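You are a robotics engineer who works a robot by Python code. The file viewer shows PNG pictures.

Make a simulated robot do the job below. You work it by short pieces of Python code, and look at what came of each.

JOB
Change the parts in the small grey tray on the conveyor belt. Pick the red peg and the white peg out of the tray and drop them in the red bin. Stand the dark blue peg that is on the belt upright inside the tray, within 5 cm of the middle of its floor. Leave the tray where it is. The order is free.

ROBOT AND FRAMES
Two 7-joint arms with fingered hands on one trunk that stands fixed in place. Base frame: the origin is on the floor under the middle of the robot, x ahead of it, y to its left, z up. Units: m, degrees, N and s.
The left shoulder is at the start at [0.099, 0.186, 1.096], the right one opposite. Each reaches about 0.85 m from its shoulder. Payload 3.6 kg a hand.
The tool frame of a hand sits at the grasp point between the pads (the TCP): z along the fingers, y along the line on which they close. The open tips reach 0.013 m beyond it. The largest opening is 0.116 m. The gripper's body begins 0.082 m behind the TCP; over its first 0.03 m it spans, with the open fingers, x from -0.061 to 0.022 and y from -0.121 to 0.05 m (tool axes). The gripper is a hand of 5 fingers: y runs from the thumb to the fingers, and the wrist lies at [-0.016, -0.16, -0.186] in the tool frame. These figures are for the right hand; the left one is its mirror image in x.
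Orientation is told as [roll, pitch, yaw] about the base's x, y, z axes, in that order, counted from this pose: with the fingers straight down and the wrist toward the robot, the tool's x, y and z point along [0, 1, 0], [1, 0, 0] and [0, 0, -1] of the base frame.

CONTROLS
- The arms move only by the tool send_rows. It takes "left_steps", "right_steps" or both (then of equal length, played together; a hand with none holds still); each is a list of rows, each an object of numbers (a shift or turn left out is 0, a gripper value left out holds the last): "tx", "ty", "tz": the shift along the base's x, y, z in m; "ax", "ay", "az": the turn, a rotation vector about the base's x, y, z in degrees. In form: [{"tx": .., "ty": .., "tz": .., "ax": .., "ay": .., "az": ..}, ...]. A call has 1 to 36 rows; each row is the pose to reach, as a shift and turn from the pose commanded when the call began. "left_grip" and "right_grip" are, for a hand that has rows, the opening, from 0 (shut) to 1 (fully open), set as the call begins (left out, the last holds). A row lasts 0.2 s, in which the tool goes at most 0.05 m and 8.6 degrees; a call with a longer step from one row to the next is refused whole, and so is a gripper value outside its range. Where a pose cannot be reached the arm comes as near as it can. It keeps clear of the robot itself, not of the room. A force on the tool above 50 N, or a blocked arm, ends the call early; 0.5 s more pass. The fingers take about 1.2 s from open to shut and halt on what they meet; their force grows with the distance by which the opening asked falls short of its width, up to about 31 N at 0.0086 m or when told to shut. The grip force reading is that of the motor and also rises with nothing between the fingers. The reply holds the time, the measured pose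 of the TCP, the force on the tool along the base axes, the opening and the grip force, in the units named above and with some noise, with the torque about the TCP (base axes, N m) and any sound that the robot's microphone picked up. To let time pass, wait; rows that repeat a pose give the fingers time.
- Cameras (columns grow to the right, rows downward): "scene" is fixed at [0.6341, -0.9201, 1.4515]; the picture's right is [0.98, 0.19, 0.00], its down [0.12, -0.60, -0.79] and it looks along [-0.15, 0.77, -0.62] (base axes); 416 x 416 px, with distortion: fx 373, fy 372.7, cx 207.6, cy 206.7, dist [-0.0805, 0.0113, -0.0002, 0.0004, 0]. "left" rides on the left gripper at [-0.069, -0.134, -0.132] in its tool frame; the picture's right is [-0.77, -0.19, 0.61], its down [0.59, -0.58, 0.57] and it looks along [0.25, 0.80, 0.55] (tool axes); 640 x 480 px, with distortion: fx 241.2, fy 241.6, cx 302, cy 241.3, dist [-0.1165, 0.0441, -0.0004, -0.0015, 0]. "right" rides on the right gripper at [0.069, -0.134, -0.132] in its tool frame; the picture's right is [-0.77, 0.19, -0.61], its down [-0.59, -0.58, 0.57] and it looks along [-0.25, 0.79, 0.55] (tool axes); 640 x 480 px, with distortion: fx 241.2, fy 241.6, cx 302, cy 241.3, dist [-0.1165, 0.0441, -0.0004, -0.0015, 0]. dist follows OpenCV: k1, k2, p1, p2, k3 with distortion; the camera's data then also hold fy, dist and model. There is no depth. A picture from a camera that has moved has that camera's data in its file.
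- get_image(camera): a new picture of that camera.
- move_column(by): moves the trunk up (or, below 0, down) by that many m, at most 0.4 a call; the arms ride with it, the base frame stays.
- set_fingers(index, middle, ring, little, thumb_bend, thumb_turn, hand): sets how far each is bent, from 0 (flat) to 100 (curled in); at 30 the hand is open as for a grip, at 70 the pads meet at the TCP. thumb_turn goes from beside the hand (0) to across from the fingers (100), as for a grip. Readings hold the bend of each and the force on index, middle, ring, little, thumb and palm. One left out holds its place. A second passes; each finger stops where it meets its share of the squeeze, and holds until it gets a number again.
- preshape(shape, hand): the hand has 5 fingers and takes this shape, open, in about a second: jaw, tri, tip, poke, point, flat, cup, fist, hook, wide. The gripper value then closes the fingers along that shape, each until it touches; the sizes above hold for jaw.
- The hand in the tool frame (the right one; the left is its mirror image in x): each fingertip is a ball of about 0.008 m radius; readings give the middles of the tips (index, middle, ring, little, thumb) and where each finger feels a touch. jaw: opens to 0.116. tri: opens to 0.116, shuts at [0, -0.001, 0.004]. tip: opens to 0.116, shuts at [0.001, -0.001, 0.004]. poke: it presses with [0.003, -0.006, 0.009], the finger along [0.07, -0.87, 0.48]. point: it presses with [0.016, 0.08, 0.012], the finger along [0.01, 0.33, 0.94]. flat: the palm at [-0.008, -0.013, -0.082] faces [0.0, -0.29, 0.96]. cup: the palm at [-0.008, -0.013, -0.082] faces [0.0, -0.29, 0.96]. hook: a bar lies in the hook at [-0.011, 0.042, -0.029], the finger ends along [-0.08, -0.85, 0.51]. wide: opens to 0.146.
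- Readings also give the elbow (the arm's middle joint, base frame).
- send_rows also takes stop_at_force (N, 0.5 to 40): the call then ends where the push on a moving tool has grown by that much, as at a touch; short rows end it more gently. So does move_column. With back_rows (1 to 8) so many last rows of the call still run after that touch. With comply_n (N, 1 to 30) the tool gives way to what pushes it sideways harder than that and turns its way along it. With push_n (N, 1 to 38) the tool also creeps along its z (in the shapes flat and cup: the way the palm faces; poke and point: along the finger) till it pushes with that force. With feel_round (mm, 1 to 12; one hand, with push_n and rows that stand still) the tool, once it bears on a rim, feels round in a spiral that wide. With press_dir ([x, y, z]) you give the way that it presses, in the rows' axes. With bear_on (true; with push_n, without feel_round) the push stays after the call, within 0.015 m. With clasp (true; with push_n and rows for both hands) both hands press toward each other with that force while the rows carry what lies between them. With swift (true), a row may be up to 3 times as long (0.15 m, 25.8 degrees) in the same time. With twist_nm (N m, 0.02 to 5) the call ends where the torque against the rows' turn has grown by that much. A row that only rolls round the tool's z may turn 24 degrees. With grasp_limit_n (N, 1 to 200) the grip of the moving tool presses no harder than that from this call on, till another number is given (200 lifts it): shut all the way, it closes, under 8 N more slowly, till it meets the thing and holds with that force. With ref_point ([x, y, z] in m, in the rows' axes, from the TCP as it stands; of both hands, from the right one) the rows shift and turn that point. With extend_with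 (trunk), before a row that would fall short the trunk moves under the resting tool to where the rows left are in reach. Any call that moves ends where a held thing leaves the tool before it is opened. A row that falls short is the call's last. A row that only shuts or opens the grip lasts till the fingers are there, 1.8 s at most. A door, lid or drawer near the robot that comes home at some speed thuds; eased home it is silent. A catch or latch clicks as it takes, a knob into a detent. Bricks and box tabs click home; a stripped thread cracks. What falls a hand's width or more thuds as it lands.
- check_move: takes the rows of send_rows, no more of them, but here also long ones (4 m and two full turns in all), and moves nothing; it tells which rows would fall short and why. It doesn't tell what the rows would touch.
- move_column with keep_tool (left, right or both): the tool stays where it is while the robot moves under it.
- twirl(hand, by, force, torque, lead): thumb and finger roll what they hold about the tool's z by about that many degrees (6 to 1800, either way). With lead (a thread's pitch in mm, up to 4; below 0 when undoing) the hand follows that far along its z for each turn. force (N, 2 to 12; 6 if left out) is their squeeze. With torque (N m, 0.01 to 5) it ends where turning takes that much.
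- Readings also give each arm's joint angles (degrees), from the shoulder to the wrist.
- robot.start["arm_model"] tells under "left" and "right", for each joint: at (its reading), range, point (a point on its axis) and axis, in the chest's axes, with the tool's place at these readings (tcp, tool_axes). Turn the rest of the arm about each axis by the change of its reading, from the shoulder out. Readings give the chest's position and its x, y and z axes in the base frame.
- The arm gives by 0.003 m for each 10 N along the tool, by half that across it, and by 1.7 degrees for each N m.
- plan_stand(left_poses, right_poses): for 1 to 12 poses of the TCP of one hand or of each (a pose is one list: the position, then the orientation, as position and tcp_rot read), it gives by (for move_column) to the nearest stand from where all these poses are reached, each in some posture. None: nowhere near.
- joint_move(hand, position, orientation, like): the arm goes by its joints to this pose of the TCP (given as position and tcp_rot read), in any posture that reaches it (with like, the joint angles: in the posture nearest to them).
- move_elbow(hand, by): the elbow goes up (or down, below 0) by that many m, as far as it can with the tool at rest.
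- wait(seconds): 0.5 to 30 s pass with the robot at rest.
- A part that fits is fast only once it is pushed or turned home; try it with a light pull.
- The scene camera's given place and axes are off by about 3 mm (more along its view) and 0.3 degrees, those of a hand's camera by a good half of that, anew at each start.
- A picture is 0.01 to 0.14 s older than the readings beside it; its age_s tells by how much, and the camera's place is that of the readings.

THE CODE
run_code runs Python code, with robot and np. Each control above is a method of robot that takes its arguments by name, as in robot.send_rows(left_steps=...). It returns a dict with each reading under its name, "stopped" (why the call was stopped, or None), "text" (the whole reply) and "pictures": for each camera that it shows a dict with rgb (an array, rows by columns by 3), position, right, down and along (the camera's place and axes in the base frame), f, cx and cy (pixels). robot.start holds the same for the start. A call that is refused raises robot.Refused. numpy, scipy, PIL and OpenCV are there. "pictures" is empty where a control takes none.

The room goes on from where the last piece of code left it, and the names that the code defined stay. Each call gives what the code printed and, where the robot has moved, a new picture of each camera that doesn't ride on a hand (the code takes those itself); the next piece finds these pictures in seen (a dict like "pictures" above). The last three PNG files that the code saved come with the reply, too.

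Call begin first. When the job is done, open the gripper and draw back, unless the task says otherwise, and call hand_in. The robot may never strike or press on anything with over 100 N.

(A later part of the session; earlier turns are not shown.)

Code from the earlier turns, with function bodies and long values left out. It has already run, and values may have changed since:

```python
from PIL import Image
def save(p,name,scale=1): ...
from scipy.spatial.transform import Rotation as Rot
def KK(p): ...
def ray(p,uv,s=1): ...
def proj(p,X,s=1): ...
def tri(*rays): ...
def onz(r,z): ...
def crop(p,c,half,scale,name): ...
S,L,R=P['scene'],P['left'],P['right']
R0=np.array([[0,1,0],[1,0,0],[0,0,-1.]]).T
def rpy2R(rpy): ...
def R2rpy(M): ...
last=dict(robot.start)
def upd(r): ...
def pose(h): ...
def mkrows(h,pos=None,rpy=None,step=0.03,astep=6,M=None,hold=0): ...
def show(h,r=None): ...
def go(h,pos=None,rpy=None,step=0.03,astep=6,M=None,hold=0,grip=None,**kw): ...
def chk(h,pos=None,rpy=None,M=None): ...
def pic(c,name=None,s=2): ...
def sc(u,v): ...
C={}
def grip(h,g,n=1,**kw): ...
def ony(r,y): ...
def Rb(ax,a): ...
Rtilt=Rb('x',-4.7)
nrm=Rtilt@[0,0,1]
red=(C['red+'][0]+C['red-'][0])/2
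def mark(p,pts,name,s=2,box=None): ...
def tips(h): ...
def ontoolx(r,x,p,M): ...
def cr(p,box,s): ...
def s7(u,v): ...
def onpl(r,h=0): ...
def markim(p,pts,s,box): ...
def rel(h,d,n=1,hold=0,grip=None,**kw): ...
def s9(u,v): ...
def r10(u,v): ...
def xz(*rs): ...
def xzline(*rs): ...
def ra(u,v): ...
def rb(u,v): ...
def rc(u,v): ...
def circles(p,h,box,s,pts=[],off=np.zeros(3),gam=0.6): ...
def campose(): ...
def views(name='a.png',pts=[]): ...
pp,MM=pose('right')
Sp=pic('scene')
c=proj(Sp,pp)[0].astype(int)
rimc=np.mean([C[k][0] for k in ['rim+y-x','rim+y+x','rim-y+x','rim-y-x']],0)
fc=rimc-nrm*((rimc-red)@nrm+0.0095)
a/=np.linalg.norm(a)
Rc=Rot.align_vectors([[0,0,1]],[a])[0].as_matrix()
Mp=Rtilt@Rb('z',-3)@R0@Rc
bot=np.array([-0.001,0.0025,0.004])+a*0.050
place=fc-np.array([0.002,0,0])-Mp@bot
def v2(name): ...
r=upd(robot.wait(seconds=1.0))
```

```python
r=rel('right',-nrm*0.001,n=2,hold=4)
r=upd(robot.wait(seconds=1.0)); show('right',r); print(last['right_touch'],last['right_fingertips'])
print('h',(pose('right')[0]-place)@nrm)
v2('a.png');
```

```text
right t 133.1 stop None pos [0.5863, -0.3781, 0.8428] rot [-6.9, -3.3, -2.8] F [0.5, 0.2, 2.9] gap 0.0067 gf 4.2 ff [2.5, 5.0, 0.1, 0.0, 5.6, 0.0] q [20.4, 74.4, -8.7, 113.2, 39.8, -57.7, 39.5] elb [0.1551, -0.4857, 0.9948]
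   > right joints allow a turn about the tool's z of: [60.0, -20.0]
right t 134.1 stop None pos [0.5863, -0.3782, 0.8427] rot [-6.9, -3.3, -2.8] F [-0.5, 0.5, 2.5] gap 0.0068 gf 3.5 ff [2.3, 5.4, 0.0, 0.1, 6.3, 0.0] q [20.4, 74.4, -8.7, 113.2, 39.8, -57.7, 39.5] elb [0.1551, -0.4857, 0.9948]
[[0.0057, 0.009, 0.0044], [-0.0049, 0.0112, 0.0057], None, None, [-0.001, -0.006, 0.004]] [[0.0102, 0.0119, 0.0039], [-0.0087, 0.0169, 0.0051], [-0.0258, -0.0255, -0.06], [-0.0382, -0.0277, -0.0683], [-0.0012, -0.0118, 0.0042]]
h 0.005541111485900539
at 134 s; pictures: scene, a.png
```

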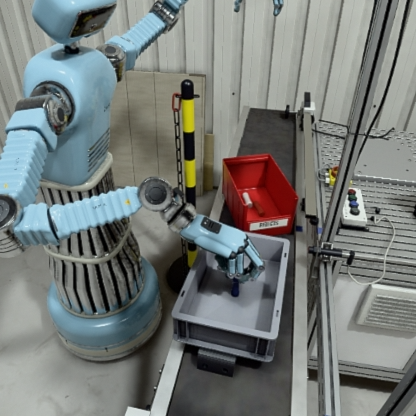

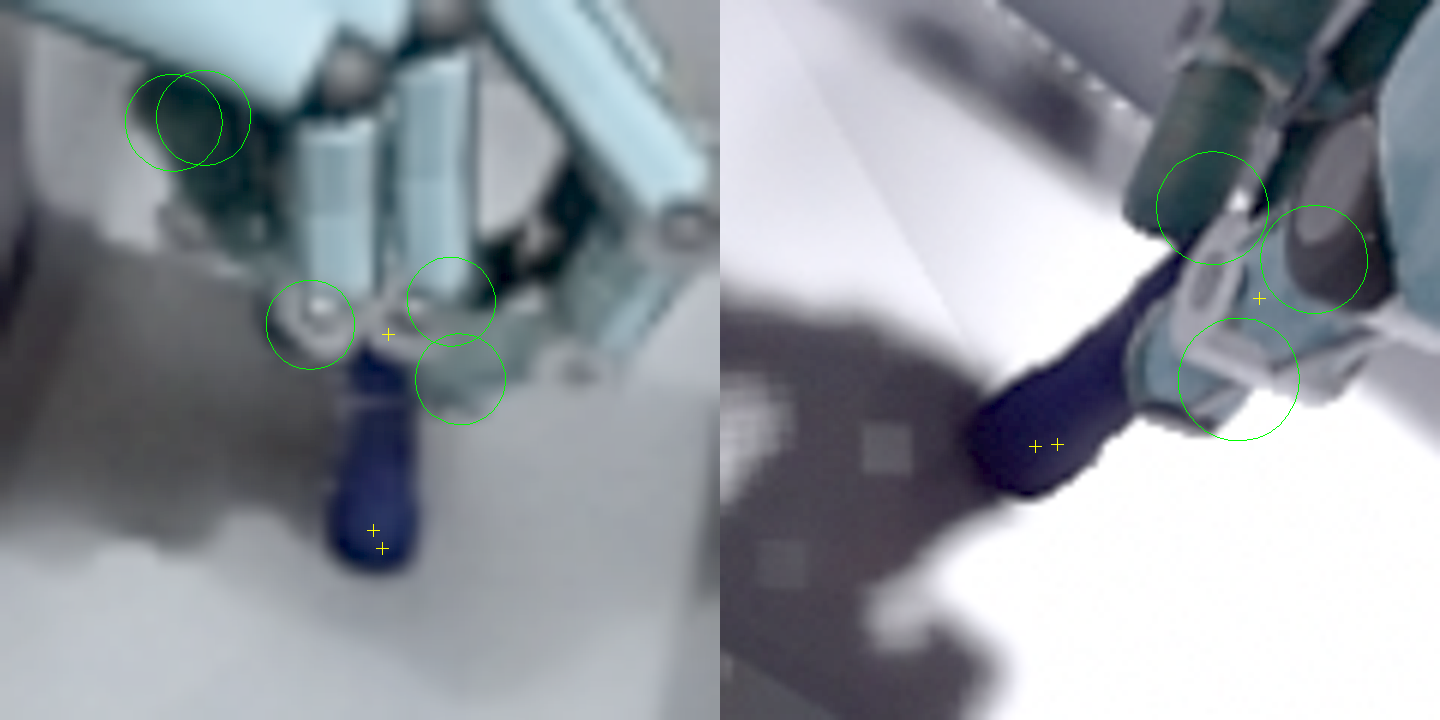

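```python
r=rel('right',nrm*0.001,n=2,hold=3)
r=grip('right',0.2,3); show('right',r); print(r['right_fingertips'],r['right_touch'])
v2('a.png')
r=grip('right',0.45,4); show('right',r)
r=upd(robot.wait(seconds=1.0))
v2('b.png');
```

```text
right t 135.2 stop None pos [0.5865, -0.3781, 0.8429] rot [-6.9, -3.2, -2.8] F [-0.4, -0.2, 1.4] gap 0.0074 gf 3.1 ff [2.0, 4.3, 0.0, 0.0, 5.1, 0.1] q [20.4, 74.5, -8.8, 113.2, 39.8, -57.8, 39.5] elb [0.1563, -0.4862, 0.9944]
   > right joints allow a turn about the tool's z of: [60.0, -20.0]
right t 137.0 stop None pos [0.5866, -0.3773, 0.8411] rot [-6.9, -3.2, -2.8] F [-0.7, 0.6, 0.8] gap 0.0235 gf 0.0 ff [0.0, 0.0, 0.0, 0.0, 0.0, 0.1] q [20.5, 74.5, -8.8, 113.1, 39.9, -57.8, 39.4] elb [0.1563, -0.4862, 0.9944]
   > right joints allow a turn about the tool's z of: [60.0, -20.0]
Traceback (most recent call last):
  File "code46", line 3, in <module>
    r=grip('right',0.2,3); show('right',r); print(r['right_fingertips'],r['right_touch'])
                                                                        ~^^^^^^^^^^^^^^^
KeyError: 'right_touch'
at 137 s; pictures: scene
```

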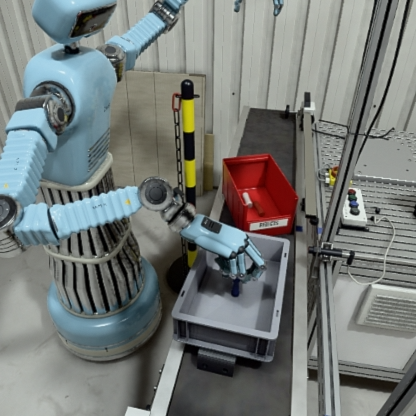

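```python
r=grip('right',0.45,4); show('right',r)
r=upd(robot.wait(seconds=1.0))
v2('a.png')
rel('right',nrm*0.03,n=6)
rel('right',[0,0,0.08],n=5)
pic('right','r.png');
```

```text
right t 138.4 stop None pos [0.5866, -0.3772, 0.8411] rot [-6.9, -3.2, -2.8] F [-0.4, 0.4, 0.3] gap 0.0511 gf 0.1 ff [0.1, 0.1, 0.0, 0.0, 0.0, 0.0] q [20.5, 74.5, -8.8, 113.1, 39.9, -57.8, 39.4] elb [0.1563, -0.4862, 0.9944]
   > right joints allow a turn about the tool's z of: [60.0, -20.0]
right t 141.0 stop None pos [0.5869, -0.376, 0.8711] rot [-6.9, -3.2, -2.8] F [-0.6, -0.4, -0.2] gap 0.0511 gf 0.0 ff [0.0, 0.1, 0.0, 0.1, 0.1, 0.0] q [22.4, 77.1, -7.0, 114.4, 43.9, -60.5, 39.1] elb [0.16, -0.4894, 1.0083]
   > right joints allow a turn about the tool's z of: [60.0, -90.0]
right t 142.5 stop None pos [0.5865, -0.3741, 0.9527] rot [-6.9, -3.2, -2.8] F [-0.6, -0.1, -0.2] gap 0.0511 gf 0.1 ff [0.0, 0.1, 0.0, 0.1, 0.1, 0.1] q [29.4, 83.3, -3.1, 114.4, 55.1, -67.2, 36.6] elb [0.1711, -0.49, 1.0562]
   > right joints allow a turn about the tool's z of: [50.0, -90.0]
at 142 s; pictures: scene, a.png, r.png
```

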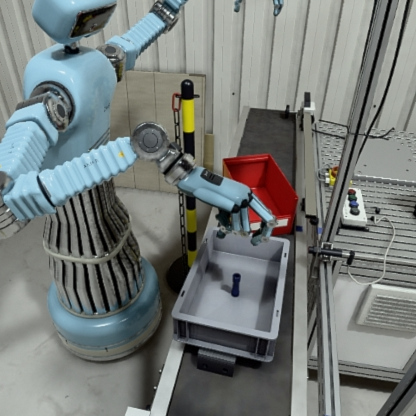

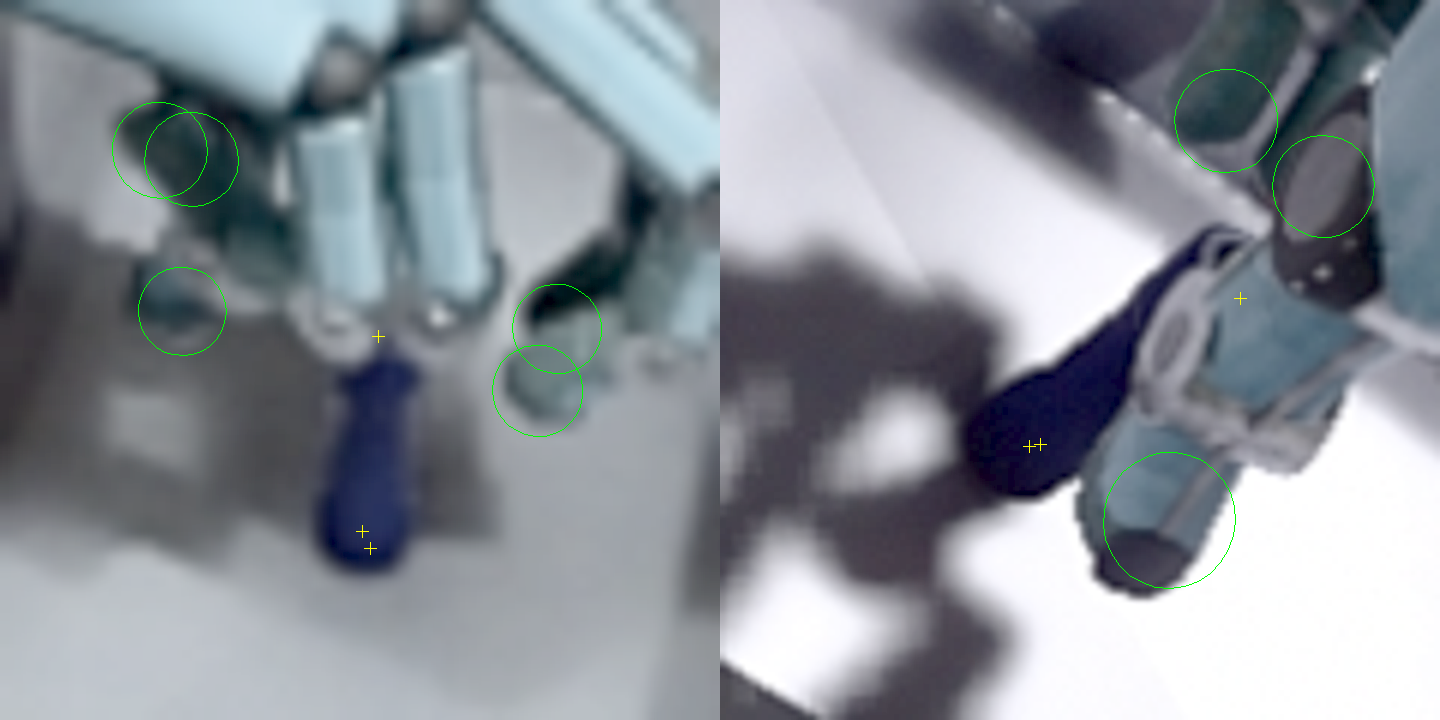

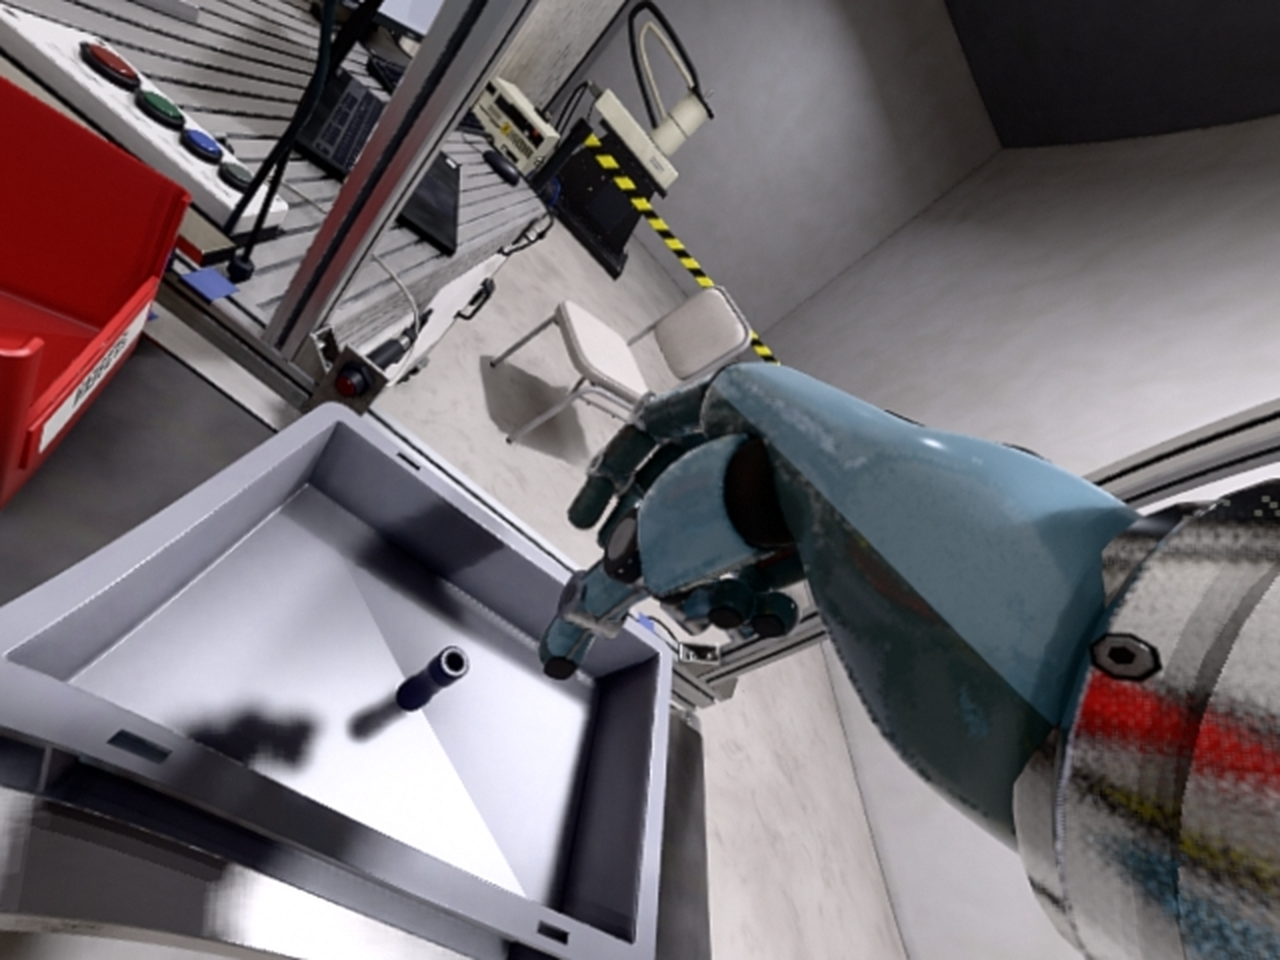

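```python
F1=pic('right')
go('right',[0.56,-0.39,1.03],[0,0,0],step=0.02)
go('right',[0.47,-0.42,1.10],[0,0,0],step=0.02)
r=upd(robot.preshape(shape='jaw',hand='right')); r=grip('right',1.0,3); show('right',r)
Sa=pic('scene')
r=upd(robot.wait(seconds=10)); show('right',r)
Sb=pic('scene'); F2=pic('right','r.png')
box=(160,60,340,390)
a_,b_=cr(S,box,3),cr(Sb,box,3)
Image.fromarray(np.hstack([a_,b_,np.clip(128+2*(b_.astype(int)-a_),0,255).astype(np.uint8)])).save('a.png')
def bluec(p):
    im=p['rgb'][265:305,222:250].astype(int); m=(im.sum(2)<190)&(im[...,2]>im[...,0]+10); ys,xs=np.nonzero(m); return xs.mean()+222,ys.mean()+265,m.sum()
print(bluec(Sa),bluec(Sb))
print(crop(Sb,(236,285),20,20,'b.png'))
```

```text
right t 143.8 stop None pos [0.5599, -0.3915, 1.0291] rot [0.1, -0.3, 0.1] F [0.2, -1.0, 0.1] gap 0.0511 gf 0.1 ff [0.0, 0.1, 0.1, 0.0, 0.1, 0.0] q [26.4, 89.8, 11.4, 106.8, 77.7, -70.7, 25.2] elb [0.1524, -0.4978, 1.0904]
   > right joints allow a turn about the tool's z of: [60.0, -80.0]
right t 145.5 stop None pos [0.4708, -0.419, 1.0999] rot [0.0, -0.2, 0.1] F [-1.3, 0.4, -0.2] gap 0.0511 gf 0.0 ff [0.0, 0.0, 0.0, 0.0, 0.0, 0.0] q [13.8, 86.0, 44.7, 109.5, 84.0, -90.9, 19.1] elb [0.1223, -0.5019, 1.0752]
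   > right joints allow a turn about the tool's z of: [100.0, -70.0]
right t 147.2 stop None pos [0.4704, -0.42, 1.0976] rot [0.0, 0.2, 0.1] F [-0.6, -0.1, -0.6] gap 0.116 gf 0.1 ff [0.0, 0.1, 0.1, 0.1, 0.1, 0.0] q [13.8, 86.1, 44.6, 109.4, 84.2, -91.1, 19.1] elb [0.1248, -0.5035, 1.0783]
   > right joints allow a turn about the tool's z of: [100.0, -70.0]
right t 157.2 stop None pos [0.4704, -0.42, 1.0976] rot [0.0, 0.2, 0.1] F [0.2, 0.5, 0.4] gap 0.116 gf 0.0 ff [0.0, 0.0, 0.0, 0.0, 0.0, 0.0] q [13.8, 86.1, 44.6, 109.4, 84.2, -91.1, 19.1] elb [0.1248, -0.5035, 1.0783]
(np.float64(235.30573248407643), np.float64(285.26751592356686), np.int64(157)) (np.float64(235.30573248407643), np.float64(285.26751592356686), np.int64(157))
(216, 265)
at 157 s; pictures: scene, r.png, a.png, b.png
```

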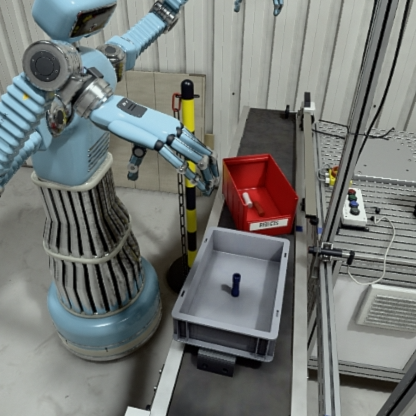

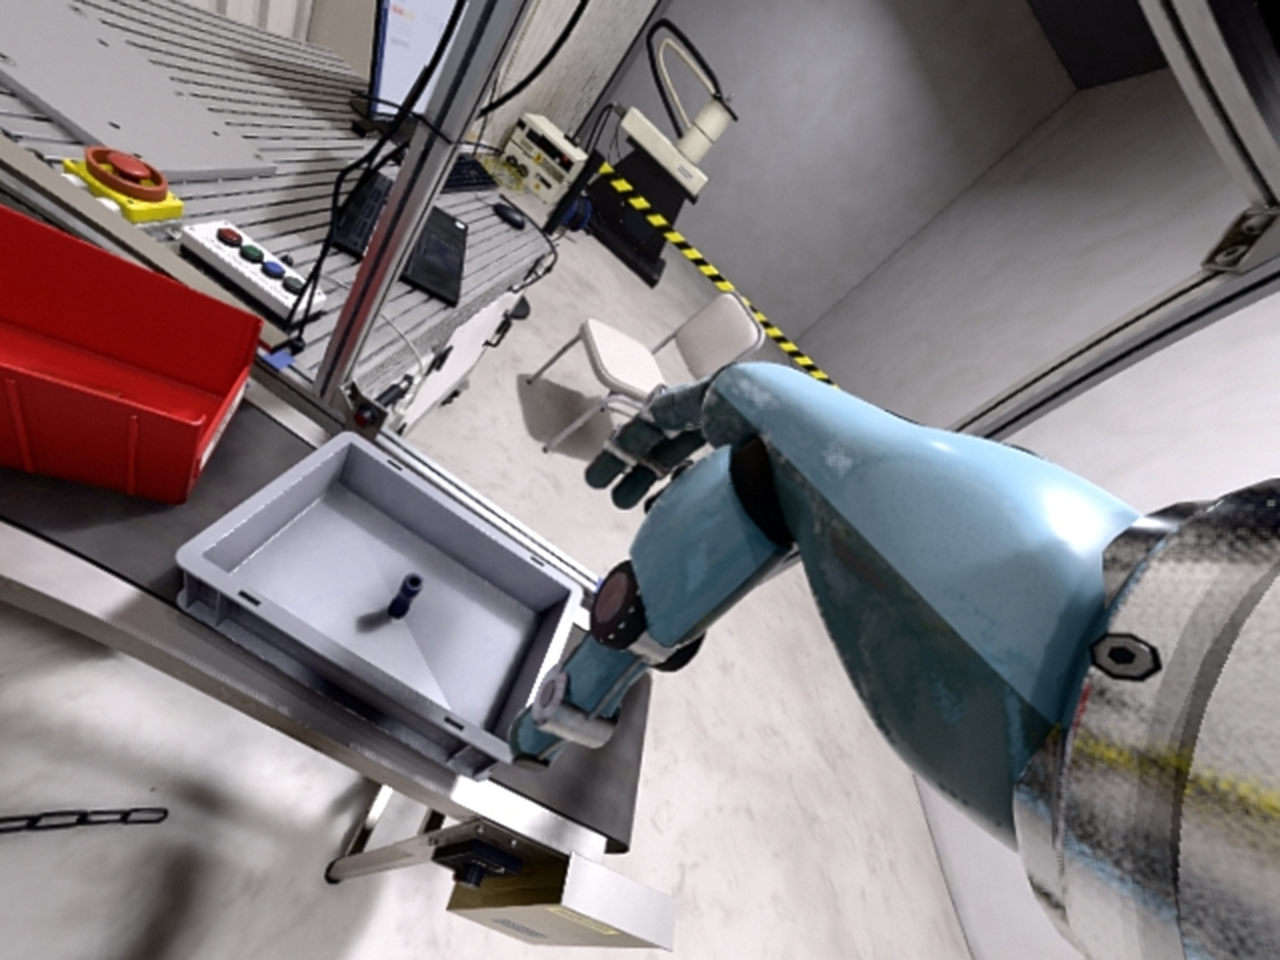

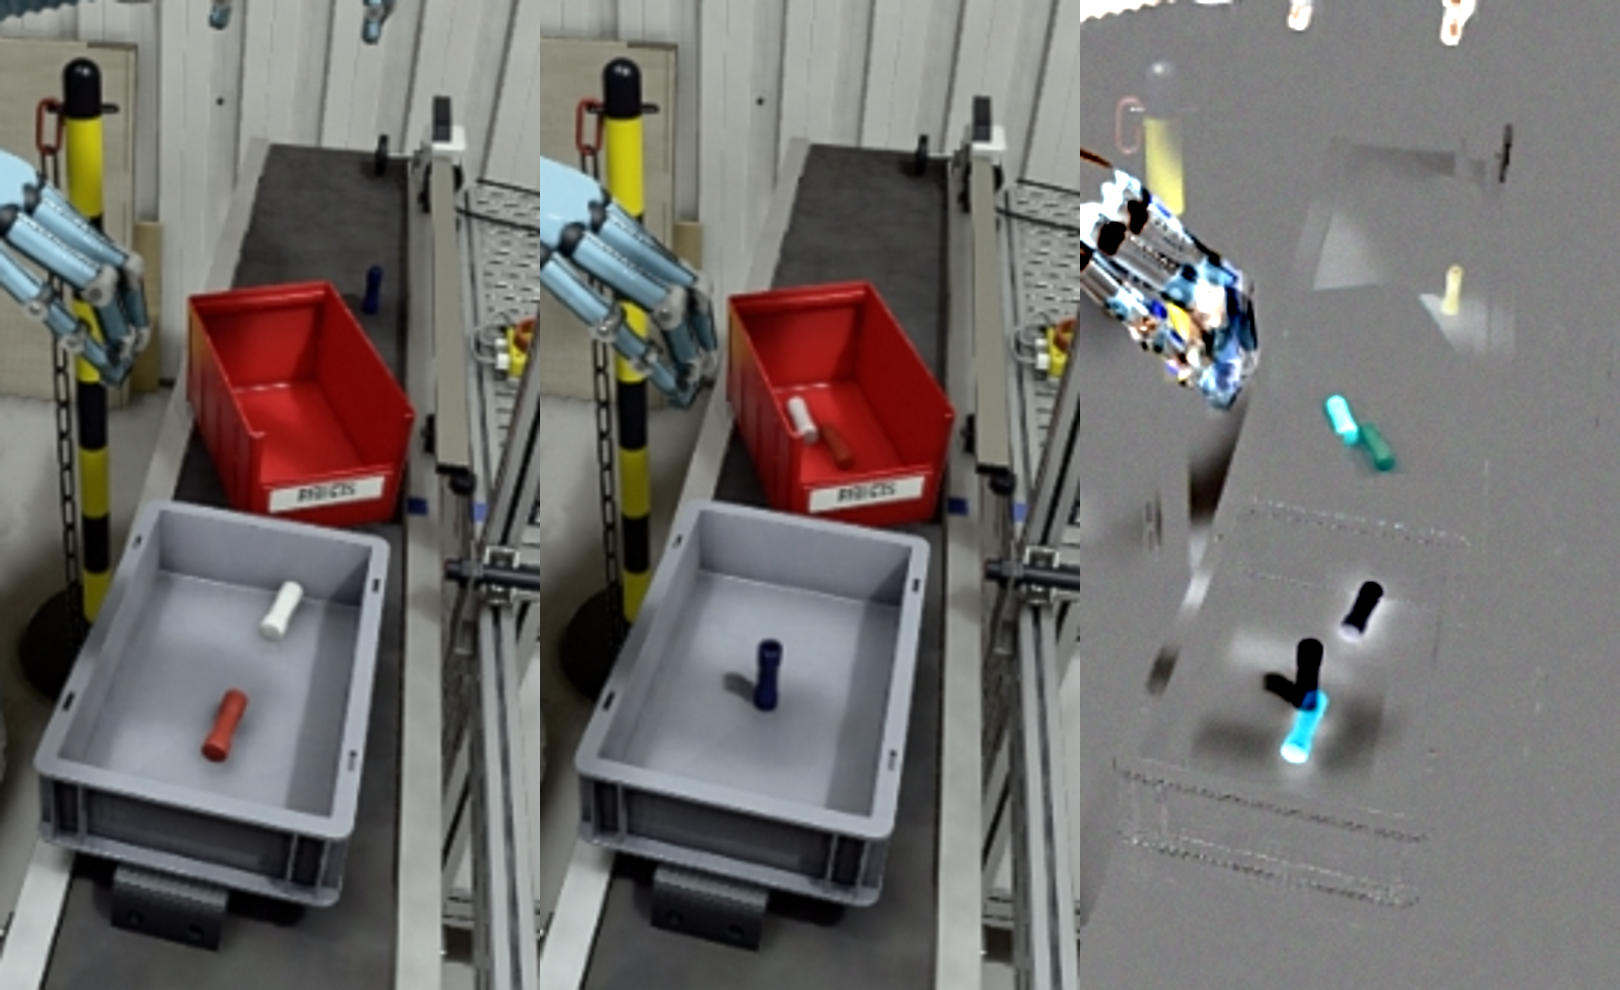

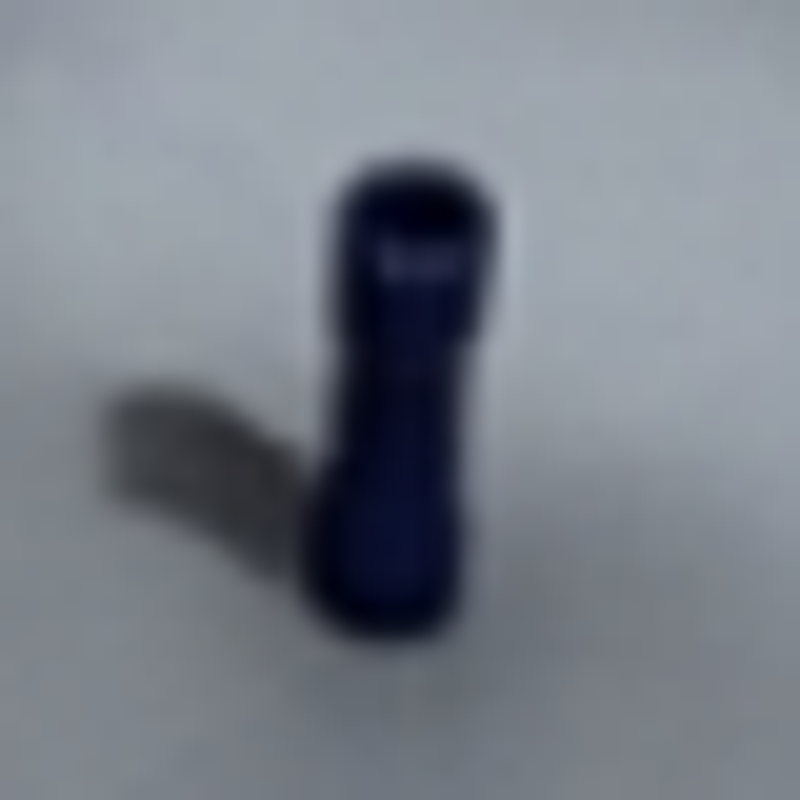

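```python
def sb(u,v): return ray(Sb,(216+u/20-.5,265+v/20-.5))
t,_=tri(sb(415,218),ray(F1,(455,662),2),ray(F2,(412,582),2)); b,_=tri(sb(382,582),ray(F1,(411,698),2),ray(F2,(397,610),2))
print(t,b,'offset',np.linalg.norm((b-fc)[:2]),'tilt from floor normal',np.degrees(np.arccos((t-b)@nrm/np.linalg.norm(t-b))))
```

```text
[ 0.5898 -0.3766  0.8402] [ 0.5893 -0.3821  0.7847] offset 0.002186265789230934 tilt from floor normal 1.1304427145012848
at 157 s; pictures: none, as the robot has not moved
```

Request:
hand_in()

```text
Handed in.
```

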